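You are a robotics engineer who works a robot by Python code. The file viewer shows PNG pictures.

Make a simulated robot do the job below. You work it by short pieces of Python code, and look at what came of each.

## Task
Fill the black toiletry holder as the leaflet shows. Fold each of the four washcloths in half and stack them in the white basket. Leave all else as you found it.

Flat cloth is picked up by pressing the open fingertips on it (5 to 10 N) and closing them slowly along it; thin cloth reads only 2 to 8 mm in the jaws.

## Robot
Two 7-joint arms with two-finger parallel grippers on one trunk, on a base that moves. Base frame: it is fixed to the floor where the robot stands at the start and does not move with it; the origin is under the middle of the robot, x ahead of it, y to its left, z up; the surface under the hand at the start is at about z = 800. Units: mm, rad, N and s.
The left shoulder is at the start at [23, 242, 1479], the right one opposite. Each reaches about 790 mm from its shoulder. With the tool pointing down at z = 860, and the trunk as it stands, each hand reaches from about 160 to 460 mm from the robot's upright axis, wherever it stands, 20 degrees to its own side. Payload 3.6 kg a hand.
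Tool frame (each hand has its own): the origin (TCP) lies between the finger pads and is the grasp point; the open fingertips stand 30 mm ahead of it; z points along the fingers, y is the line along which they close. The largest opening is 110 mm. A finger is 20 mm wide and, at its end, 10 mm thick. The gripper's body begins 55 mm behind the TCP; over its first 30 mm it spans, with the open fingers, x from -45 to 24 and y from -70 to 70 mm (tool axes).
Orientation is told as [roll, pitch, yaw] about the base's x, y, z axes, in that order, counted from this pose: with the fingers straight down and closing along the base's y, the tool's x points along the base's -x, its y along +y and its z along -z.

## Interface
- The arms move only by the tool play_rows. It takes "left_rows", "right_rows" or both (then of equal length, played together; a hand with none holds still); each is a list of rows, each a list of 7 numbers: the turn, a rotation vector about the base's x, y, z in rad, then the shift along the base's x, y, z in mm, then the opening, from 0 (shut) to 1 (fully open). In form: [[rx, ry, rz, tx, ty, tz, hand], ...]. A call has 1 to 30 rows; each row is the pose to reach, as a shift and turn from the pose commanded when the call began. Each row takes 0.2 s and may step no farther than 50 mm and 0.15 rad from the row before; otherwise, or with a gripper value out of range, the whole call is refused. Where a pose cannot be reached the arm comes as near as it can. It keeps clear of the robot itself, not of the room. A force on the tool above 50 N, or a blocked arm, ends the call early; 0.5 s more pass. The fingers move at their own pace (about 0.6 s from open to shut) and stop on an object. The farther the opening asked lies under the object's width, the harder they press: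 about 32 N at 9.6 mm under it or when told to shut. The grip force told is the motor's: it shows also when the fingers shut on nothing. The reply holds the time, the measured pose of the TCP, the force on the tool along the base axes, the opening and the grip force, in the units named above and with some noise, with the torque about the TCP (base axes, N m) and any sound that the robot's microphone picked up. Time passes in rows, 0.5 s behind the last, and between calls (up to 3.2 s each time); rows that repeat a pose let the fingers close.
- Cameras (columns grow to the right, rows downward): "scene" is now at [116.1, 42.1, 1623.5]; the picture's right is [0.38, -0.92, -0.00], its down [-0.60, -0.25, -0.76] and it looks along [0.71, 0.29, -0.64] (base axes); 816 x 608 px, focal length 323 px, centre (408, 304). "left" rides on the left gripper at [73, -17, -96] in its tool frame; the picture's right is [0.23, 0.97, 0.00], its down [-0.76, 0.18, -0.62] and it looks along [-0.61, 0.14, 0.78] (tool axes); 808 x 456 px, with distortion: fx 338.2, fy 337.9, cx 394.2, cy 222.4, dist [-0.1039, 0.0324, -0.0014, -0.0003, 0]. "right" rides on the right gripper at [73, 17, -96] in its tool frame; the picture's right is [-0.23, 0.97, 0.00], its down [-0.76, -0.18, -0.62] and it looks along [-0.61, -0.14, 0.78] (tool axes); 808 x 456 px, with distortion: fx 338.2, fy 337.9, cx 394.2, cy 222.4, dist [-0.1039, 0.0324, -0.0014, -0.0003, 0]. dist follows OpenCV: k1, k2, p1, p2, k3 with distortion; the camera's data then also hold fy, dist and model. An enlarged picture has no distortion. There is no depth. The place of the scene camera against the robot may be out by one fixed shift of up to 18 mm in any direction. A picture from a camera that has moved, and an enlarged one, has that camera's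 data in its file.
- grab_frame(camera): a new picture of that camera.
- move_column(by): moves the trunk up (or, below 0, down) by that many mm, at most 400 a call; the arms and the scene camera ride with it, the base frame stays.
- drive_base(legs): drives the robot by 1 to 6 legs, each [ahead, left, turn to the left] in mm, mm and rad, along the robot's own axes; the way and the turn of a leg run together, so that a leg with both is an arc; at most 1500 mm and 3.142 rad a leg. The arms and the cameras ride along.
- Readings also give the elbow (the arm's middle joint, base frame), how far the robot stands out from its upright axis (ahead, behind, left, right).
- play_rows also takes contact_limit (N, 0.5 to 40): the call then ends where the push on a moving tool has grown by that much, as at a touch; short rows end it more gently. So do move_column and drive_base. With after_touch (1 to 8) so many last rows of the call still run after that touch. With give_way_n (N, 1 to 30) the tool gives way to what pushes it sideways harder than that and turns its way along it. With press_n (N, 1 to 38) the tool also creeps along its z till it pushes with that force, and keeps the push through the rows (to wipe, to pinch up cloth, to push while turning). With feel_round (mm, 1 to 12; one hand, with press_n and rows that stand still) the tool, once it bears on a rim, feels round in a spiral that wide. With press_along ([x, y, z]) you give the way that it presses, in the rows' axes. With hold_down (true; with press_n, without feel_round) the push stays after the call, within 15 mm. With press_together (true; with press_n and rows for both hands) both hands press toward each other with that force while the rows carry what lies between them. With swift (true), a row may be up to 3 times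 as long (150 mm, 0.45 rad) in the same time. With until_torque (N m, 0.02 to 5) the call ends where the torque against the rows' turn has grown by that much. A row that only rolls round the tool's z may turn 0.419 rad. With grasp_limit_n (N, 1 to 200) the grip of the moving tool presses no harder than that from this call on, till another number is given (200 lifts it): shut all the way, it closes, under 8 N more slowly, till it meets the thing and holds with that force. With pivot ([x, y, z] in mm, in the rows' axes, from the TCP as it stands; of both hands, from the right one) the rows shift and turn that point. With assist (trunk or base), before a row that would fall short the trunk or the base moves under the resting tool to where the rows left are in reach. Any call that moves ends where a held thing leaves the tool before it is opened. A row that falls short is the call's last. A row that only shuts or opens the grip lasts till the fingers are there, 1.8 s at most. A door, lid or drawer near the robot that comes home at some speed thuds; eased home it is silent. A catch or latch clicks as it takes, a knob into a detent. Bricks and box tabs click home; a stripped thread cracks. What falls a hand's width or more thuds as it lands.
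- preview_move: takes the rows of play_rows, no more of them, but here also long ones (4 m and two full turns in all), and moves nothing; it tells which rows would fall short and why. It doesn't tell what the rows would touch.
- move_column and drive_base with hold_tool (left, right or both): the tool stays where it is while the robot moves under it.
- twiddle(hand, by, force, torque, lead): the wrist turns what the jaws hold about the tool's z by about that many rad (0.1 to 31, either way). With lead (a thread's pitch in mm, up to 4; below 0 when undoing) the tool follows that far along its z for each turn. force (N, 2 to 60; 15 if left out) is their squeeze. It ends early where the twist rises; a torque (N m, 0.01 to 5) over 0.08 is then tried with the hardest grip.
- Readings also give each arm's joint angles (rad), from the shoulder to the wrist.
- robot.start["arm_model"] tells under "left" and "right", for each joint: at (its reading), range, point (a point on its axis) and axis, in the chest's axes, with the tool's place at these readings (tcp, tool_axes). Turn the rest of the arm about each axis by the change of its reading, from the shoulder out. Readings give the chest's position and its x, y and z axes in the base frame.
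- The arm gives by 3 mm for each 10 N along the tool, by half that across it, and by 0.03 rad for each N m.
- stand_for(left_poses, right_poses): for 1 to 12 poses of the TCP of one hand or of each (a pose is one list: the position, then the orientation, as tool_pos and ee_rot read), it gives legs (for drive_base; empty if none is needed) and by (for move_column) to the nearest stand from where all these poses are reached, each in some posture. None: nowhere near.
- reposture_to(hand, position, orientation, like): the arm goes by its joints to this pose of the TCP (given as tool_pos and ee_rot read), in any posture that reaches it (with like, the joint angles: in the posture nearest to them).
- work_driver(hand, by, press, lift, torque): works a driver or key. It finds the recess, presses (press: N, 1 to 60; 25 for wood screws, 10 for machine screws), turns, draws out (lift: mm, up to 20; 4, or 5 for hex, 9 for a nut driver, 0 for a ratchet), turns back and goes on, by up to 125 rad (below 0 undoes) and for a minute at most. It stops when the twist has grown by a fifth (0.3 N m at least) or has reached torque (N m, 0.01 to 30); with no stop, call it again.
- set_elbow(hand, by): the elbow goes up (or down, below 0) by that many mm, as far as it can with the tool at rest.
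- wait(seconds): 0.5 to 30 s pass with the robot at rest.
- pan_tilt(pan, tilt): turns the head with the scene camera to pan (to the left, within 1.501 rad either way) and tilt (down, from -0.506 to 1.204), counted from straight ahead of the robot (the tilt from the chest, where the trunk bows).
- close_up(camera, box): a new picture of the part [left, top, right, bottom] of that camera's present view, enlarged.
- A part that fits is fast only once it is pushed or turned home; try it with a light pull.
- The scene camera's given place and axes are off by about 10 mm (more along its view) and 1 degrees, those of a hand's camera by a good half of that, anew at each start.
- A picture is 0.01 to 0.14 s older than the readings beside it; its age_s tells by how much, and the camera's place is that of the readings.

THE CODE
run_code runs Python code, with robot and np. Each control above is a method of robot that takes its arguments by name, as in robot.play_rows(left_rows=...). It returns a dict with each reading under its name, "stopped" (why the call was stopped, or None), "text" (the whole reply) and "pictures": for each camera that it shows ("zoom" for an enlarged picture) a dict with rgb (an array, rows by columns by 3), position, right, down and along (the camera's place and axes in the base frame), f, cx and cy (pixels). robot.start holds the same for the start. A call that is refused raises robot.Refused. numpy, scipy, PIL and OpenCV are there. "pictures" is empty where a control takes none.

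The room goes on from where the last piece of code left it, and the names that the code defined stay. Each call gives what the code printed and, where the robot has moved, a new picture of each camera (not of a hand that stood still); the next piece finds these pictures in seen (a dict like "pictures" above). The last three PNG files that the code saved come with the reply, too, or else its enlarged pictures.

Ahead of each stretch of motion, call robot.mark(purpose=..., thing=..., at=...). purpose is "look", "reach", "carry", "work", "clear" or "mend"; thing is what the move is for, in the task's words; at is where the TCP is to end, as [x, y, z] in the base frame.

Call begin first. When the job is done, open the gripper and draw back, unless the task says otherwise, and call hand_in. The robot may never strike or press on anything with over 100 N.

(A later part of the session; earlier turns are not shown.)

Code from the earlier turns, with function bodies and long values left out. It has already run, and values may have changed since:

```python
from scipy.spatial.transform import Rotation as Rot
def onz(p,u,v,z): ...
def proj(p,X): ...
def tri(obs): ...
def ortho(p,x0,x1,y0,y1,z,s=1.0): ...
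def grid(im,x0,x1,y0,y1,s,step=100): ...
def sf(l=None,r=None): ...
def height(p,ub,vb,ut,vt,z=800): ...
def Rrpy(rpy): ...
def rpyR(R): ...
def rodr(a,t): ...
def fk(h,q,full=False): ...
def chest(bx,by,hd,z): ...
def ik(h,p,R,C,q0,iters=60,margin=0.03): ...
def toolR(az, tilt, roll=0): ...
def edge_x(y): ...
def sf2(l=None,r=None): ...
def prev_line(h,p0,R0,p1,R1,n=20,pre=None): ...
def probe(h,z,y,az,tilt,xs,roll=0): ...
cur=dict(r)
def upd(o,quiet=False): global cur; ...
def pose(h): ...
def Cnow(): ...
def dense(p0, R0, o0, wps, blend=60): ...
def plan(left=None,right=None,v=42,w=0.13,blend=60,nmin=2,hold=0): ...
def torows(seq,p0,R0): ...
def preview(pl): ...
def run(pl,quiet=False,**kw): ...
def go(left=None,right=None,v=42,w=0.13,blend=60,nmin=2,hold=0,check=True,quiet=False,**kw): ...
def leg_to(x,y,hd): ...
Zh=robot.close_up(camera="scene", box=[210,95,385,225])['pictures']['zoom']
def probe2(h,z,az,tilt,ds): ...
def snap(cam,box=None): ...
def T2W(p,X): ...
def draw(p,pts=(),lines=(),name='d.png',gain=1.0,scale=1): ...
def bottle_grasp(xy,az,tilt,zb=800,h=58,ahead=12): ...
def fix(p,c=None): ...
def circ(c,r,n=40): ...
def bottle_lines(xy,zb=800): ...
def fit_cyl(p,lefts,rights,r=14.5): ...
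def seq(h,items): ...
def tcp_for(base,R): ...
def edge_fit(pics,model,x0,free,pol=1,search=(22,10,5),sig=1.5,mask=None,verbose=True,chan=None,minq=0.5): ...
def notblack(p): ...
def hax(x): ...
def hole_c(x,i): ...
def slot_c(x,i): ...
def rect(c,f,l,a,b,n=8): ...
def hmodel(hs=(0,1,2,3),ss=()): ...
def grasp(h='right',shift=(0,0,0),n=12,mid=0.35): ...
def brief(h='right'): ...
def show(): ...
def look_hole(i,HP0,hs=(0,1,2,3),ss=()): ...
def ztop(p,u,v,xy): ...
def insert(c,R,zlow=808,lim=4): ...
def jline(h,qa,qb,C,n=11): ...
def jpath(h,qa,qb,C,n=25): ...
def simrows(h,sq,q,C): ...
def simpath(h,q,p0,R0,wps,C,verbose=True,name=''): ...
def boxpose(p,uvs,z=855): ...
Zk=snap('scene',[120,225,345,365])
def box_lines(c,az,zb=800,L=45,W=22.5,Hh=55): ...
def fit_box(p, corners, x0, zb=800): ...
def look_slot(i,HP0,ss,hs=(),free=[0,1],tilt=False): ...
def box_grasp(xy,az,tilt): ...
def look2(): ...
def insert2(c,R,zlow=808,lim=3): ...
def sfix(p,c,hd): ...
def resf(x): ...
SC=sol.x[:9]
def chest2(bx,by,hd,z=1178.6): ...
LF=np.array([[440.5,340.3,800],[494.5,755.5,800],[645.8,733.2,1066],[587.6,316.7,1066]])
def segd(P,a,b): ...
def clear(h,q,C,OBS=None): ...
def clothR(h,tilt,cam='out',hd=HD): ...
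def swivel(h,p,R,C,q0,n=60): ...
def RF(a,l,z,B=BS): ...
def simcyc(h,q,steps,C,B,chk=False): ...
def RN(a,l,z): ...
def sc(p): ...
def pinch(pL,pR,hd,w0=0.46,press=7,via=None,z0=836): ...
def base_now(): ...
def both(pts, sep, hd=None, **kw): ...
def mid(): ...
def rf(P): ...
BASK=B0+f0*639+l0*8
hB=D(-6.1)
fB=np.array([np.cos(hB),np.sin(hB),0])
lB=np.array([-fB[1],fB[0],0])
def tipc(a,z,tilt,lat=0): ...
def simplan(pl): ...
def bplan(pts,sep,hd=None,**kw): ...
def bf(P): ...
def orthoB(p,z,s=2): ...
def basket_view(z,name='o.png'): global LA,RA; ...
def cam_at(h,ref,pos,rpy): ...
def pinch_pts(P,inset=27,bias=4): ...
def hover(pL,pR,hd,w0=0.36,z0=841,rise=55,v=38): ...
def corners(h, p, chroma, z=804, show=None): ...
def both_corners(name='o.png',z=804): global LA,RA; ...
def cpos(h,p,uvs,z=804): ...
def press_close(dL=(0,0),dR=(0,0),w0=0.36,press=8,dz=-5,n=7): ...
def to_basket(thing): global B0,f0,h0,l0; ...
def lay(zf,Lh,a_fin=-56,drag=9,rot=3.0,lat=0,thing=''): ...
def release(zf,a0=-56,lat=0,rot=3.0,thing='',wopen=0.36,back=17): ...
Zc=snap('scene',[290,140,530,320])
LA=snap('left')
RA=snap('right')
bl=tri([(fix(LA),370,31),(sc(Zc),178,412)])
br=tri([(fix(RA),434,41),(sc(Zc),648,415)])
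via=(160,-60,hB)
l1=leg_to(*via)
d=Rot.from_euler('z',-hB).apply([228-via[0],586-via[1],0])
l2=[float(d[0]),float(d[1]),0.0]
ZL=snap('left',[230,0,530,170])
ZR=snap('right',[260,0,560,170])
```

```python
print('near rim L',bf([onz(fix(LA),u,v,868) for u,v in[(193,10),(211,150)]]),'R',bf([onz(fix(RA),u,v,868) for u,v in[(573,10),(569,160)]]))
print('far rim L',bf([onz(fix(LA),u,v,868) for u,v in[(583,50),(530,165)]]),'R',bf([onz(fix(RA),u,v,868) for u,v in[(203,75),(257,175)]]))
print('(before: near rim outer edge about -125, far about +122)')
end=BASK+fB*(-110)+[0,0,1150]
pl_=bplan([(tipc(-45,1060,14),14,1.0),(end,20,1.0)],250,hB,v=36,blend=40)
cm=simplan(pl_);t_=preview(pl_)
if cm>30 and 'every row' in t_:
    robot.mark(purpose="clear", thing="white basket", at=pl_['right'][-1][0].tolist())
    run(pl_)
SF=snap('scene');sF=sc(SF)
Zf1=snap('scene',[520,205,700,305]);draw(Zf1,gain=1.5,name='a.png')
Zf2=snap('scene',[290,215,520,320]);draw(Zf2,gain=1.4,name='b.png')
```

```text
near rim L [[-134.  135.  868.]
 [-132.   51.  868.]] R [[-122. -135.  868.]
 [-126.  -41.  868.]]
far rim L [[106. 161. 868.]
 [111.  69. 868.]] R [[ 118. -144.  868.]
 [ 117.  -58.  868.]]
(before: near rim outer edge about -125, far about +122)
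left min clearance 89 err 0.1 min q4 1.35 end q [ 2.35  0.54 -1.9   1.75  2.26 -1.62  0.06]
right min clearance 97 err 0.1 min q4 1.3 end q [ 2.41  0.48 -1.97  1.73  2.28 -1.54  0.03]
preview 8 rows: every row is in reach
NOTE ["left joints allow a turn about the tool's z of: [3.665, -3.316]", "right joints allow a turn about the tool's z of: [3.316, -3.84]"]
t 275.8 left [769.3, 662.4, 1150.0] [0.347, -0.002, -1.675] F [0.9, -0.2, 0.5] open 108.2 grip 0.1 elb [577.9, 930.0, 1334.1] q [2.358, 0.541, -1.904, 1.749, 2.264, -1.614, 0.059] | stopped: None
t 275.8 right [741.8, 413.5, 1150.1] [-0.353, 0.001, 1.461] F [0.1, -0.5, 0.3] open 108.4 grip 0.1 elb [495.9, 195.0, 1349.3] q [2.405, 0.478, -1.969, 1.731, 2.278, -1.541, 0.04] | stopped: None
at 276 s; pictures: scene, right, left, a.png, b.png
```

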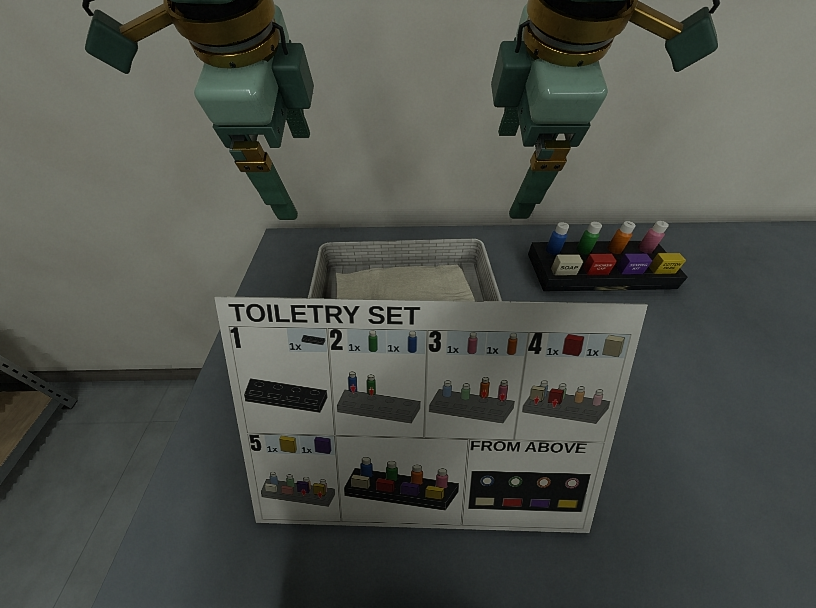

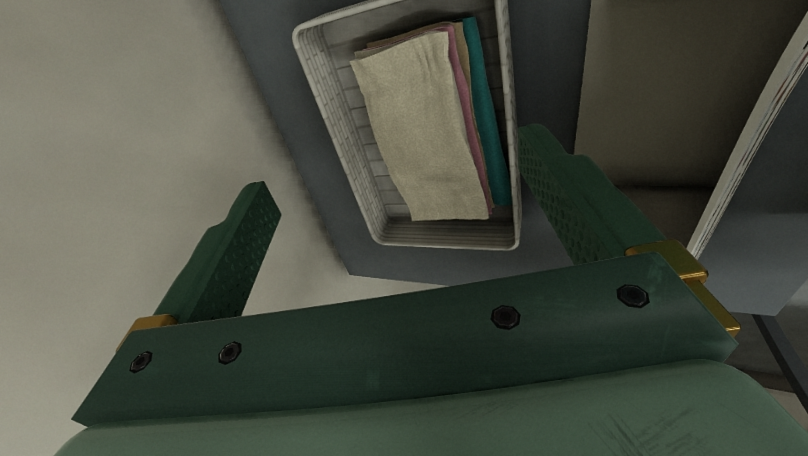

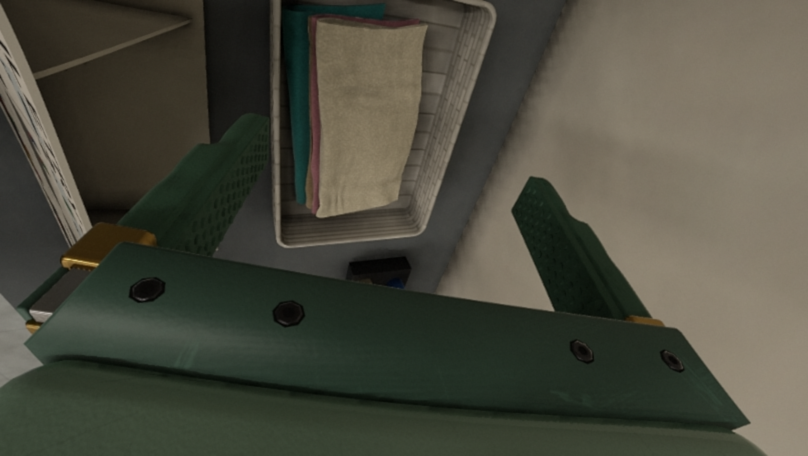

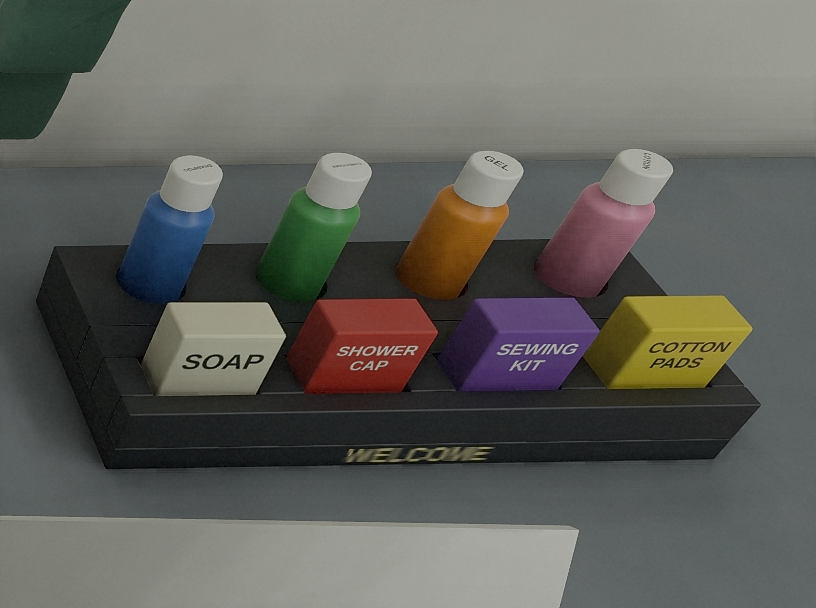

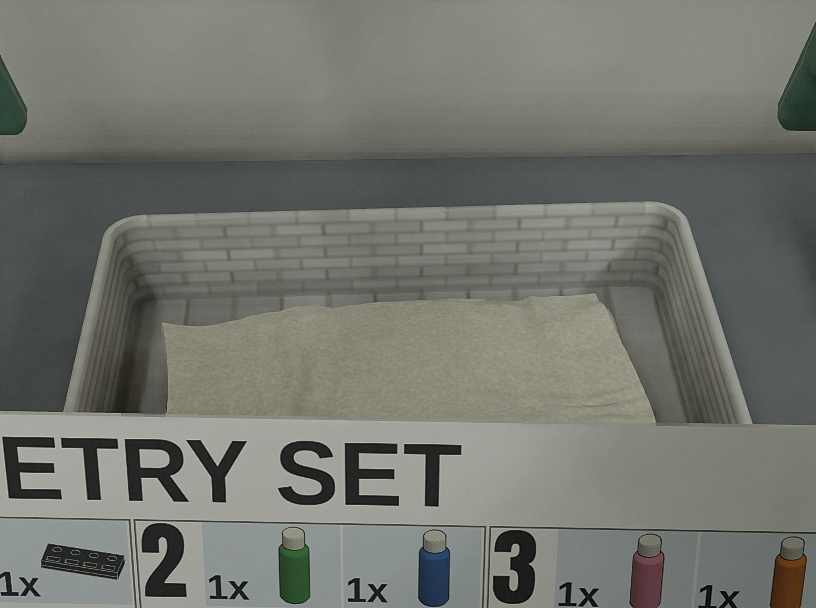

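```python
print('leaflet top now',onz(sF,647,305,1066),onz(sF,215,297,1066),'was',LF[3],LF[2])
f1=sc(Zf1);print('holder front corners now',onz(f1,106,468,800),onz(f1,715,458,800),'was',onz(sfix(Zh,SC,0),74,375,800),onz(sfix(Zh,SC,0),674,312,800))
f2=sc(Zf2);k=sfix(Zk,SC,.847)
print('basket far rim corners now',onz(f2,115,225,868),onz(f2,676,210,868),'was',onz(k,266,124,868),onz(k,733,162,868))
Zr=snap('right',[280,0,560,260]);draw(Zr,gain=1.4,name='a.png')
```

```text
leaflet top now [ 587.38  317.21 1066.  ] [ 643.28  732.69 1066.  ] was [ 587.6  316.7 1066. ] [ 645.8  733.2 1066. ]
holder front corners now [855.55 228.13 800.  ] [830.57 -61.32 800.  ] was [856.38 230.21 800.  ] [831.71 -58.98 800.  ]
basket far rim corners now [977.28 690.61 868.  ] [954.63 351.24 868.  ] was [991.9  687.11 868.  ] [961.51 351.69 868.  ]
at 276 s; pictures: a.png
```

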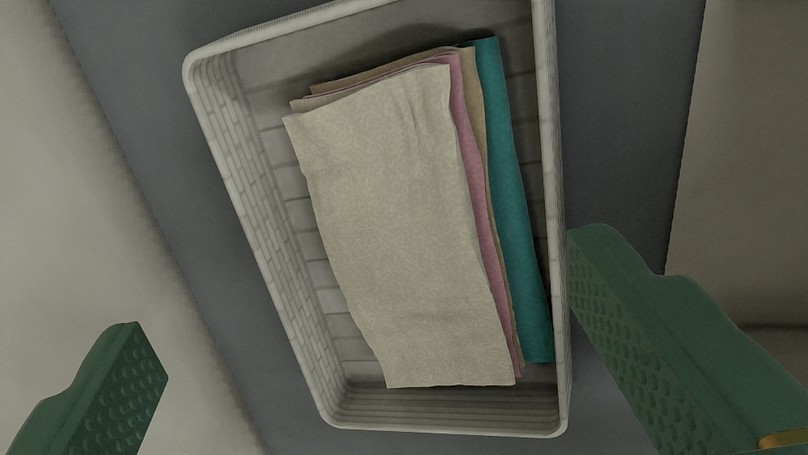

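Request:
hand_in()

```text
Handed in.
```

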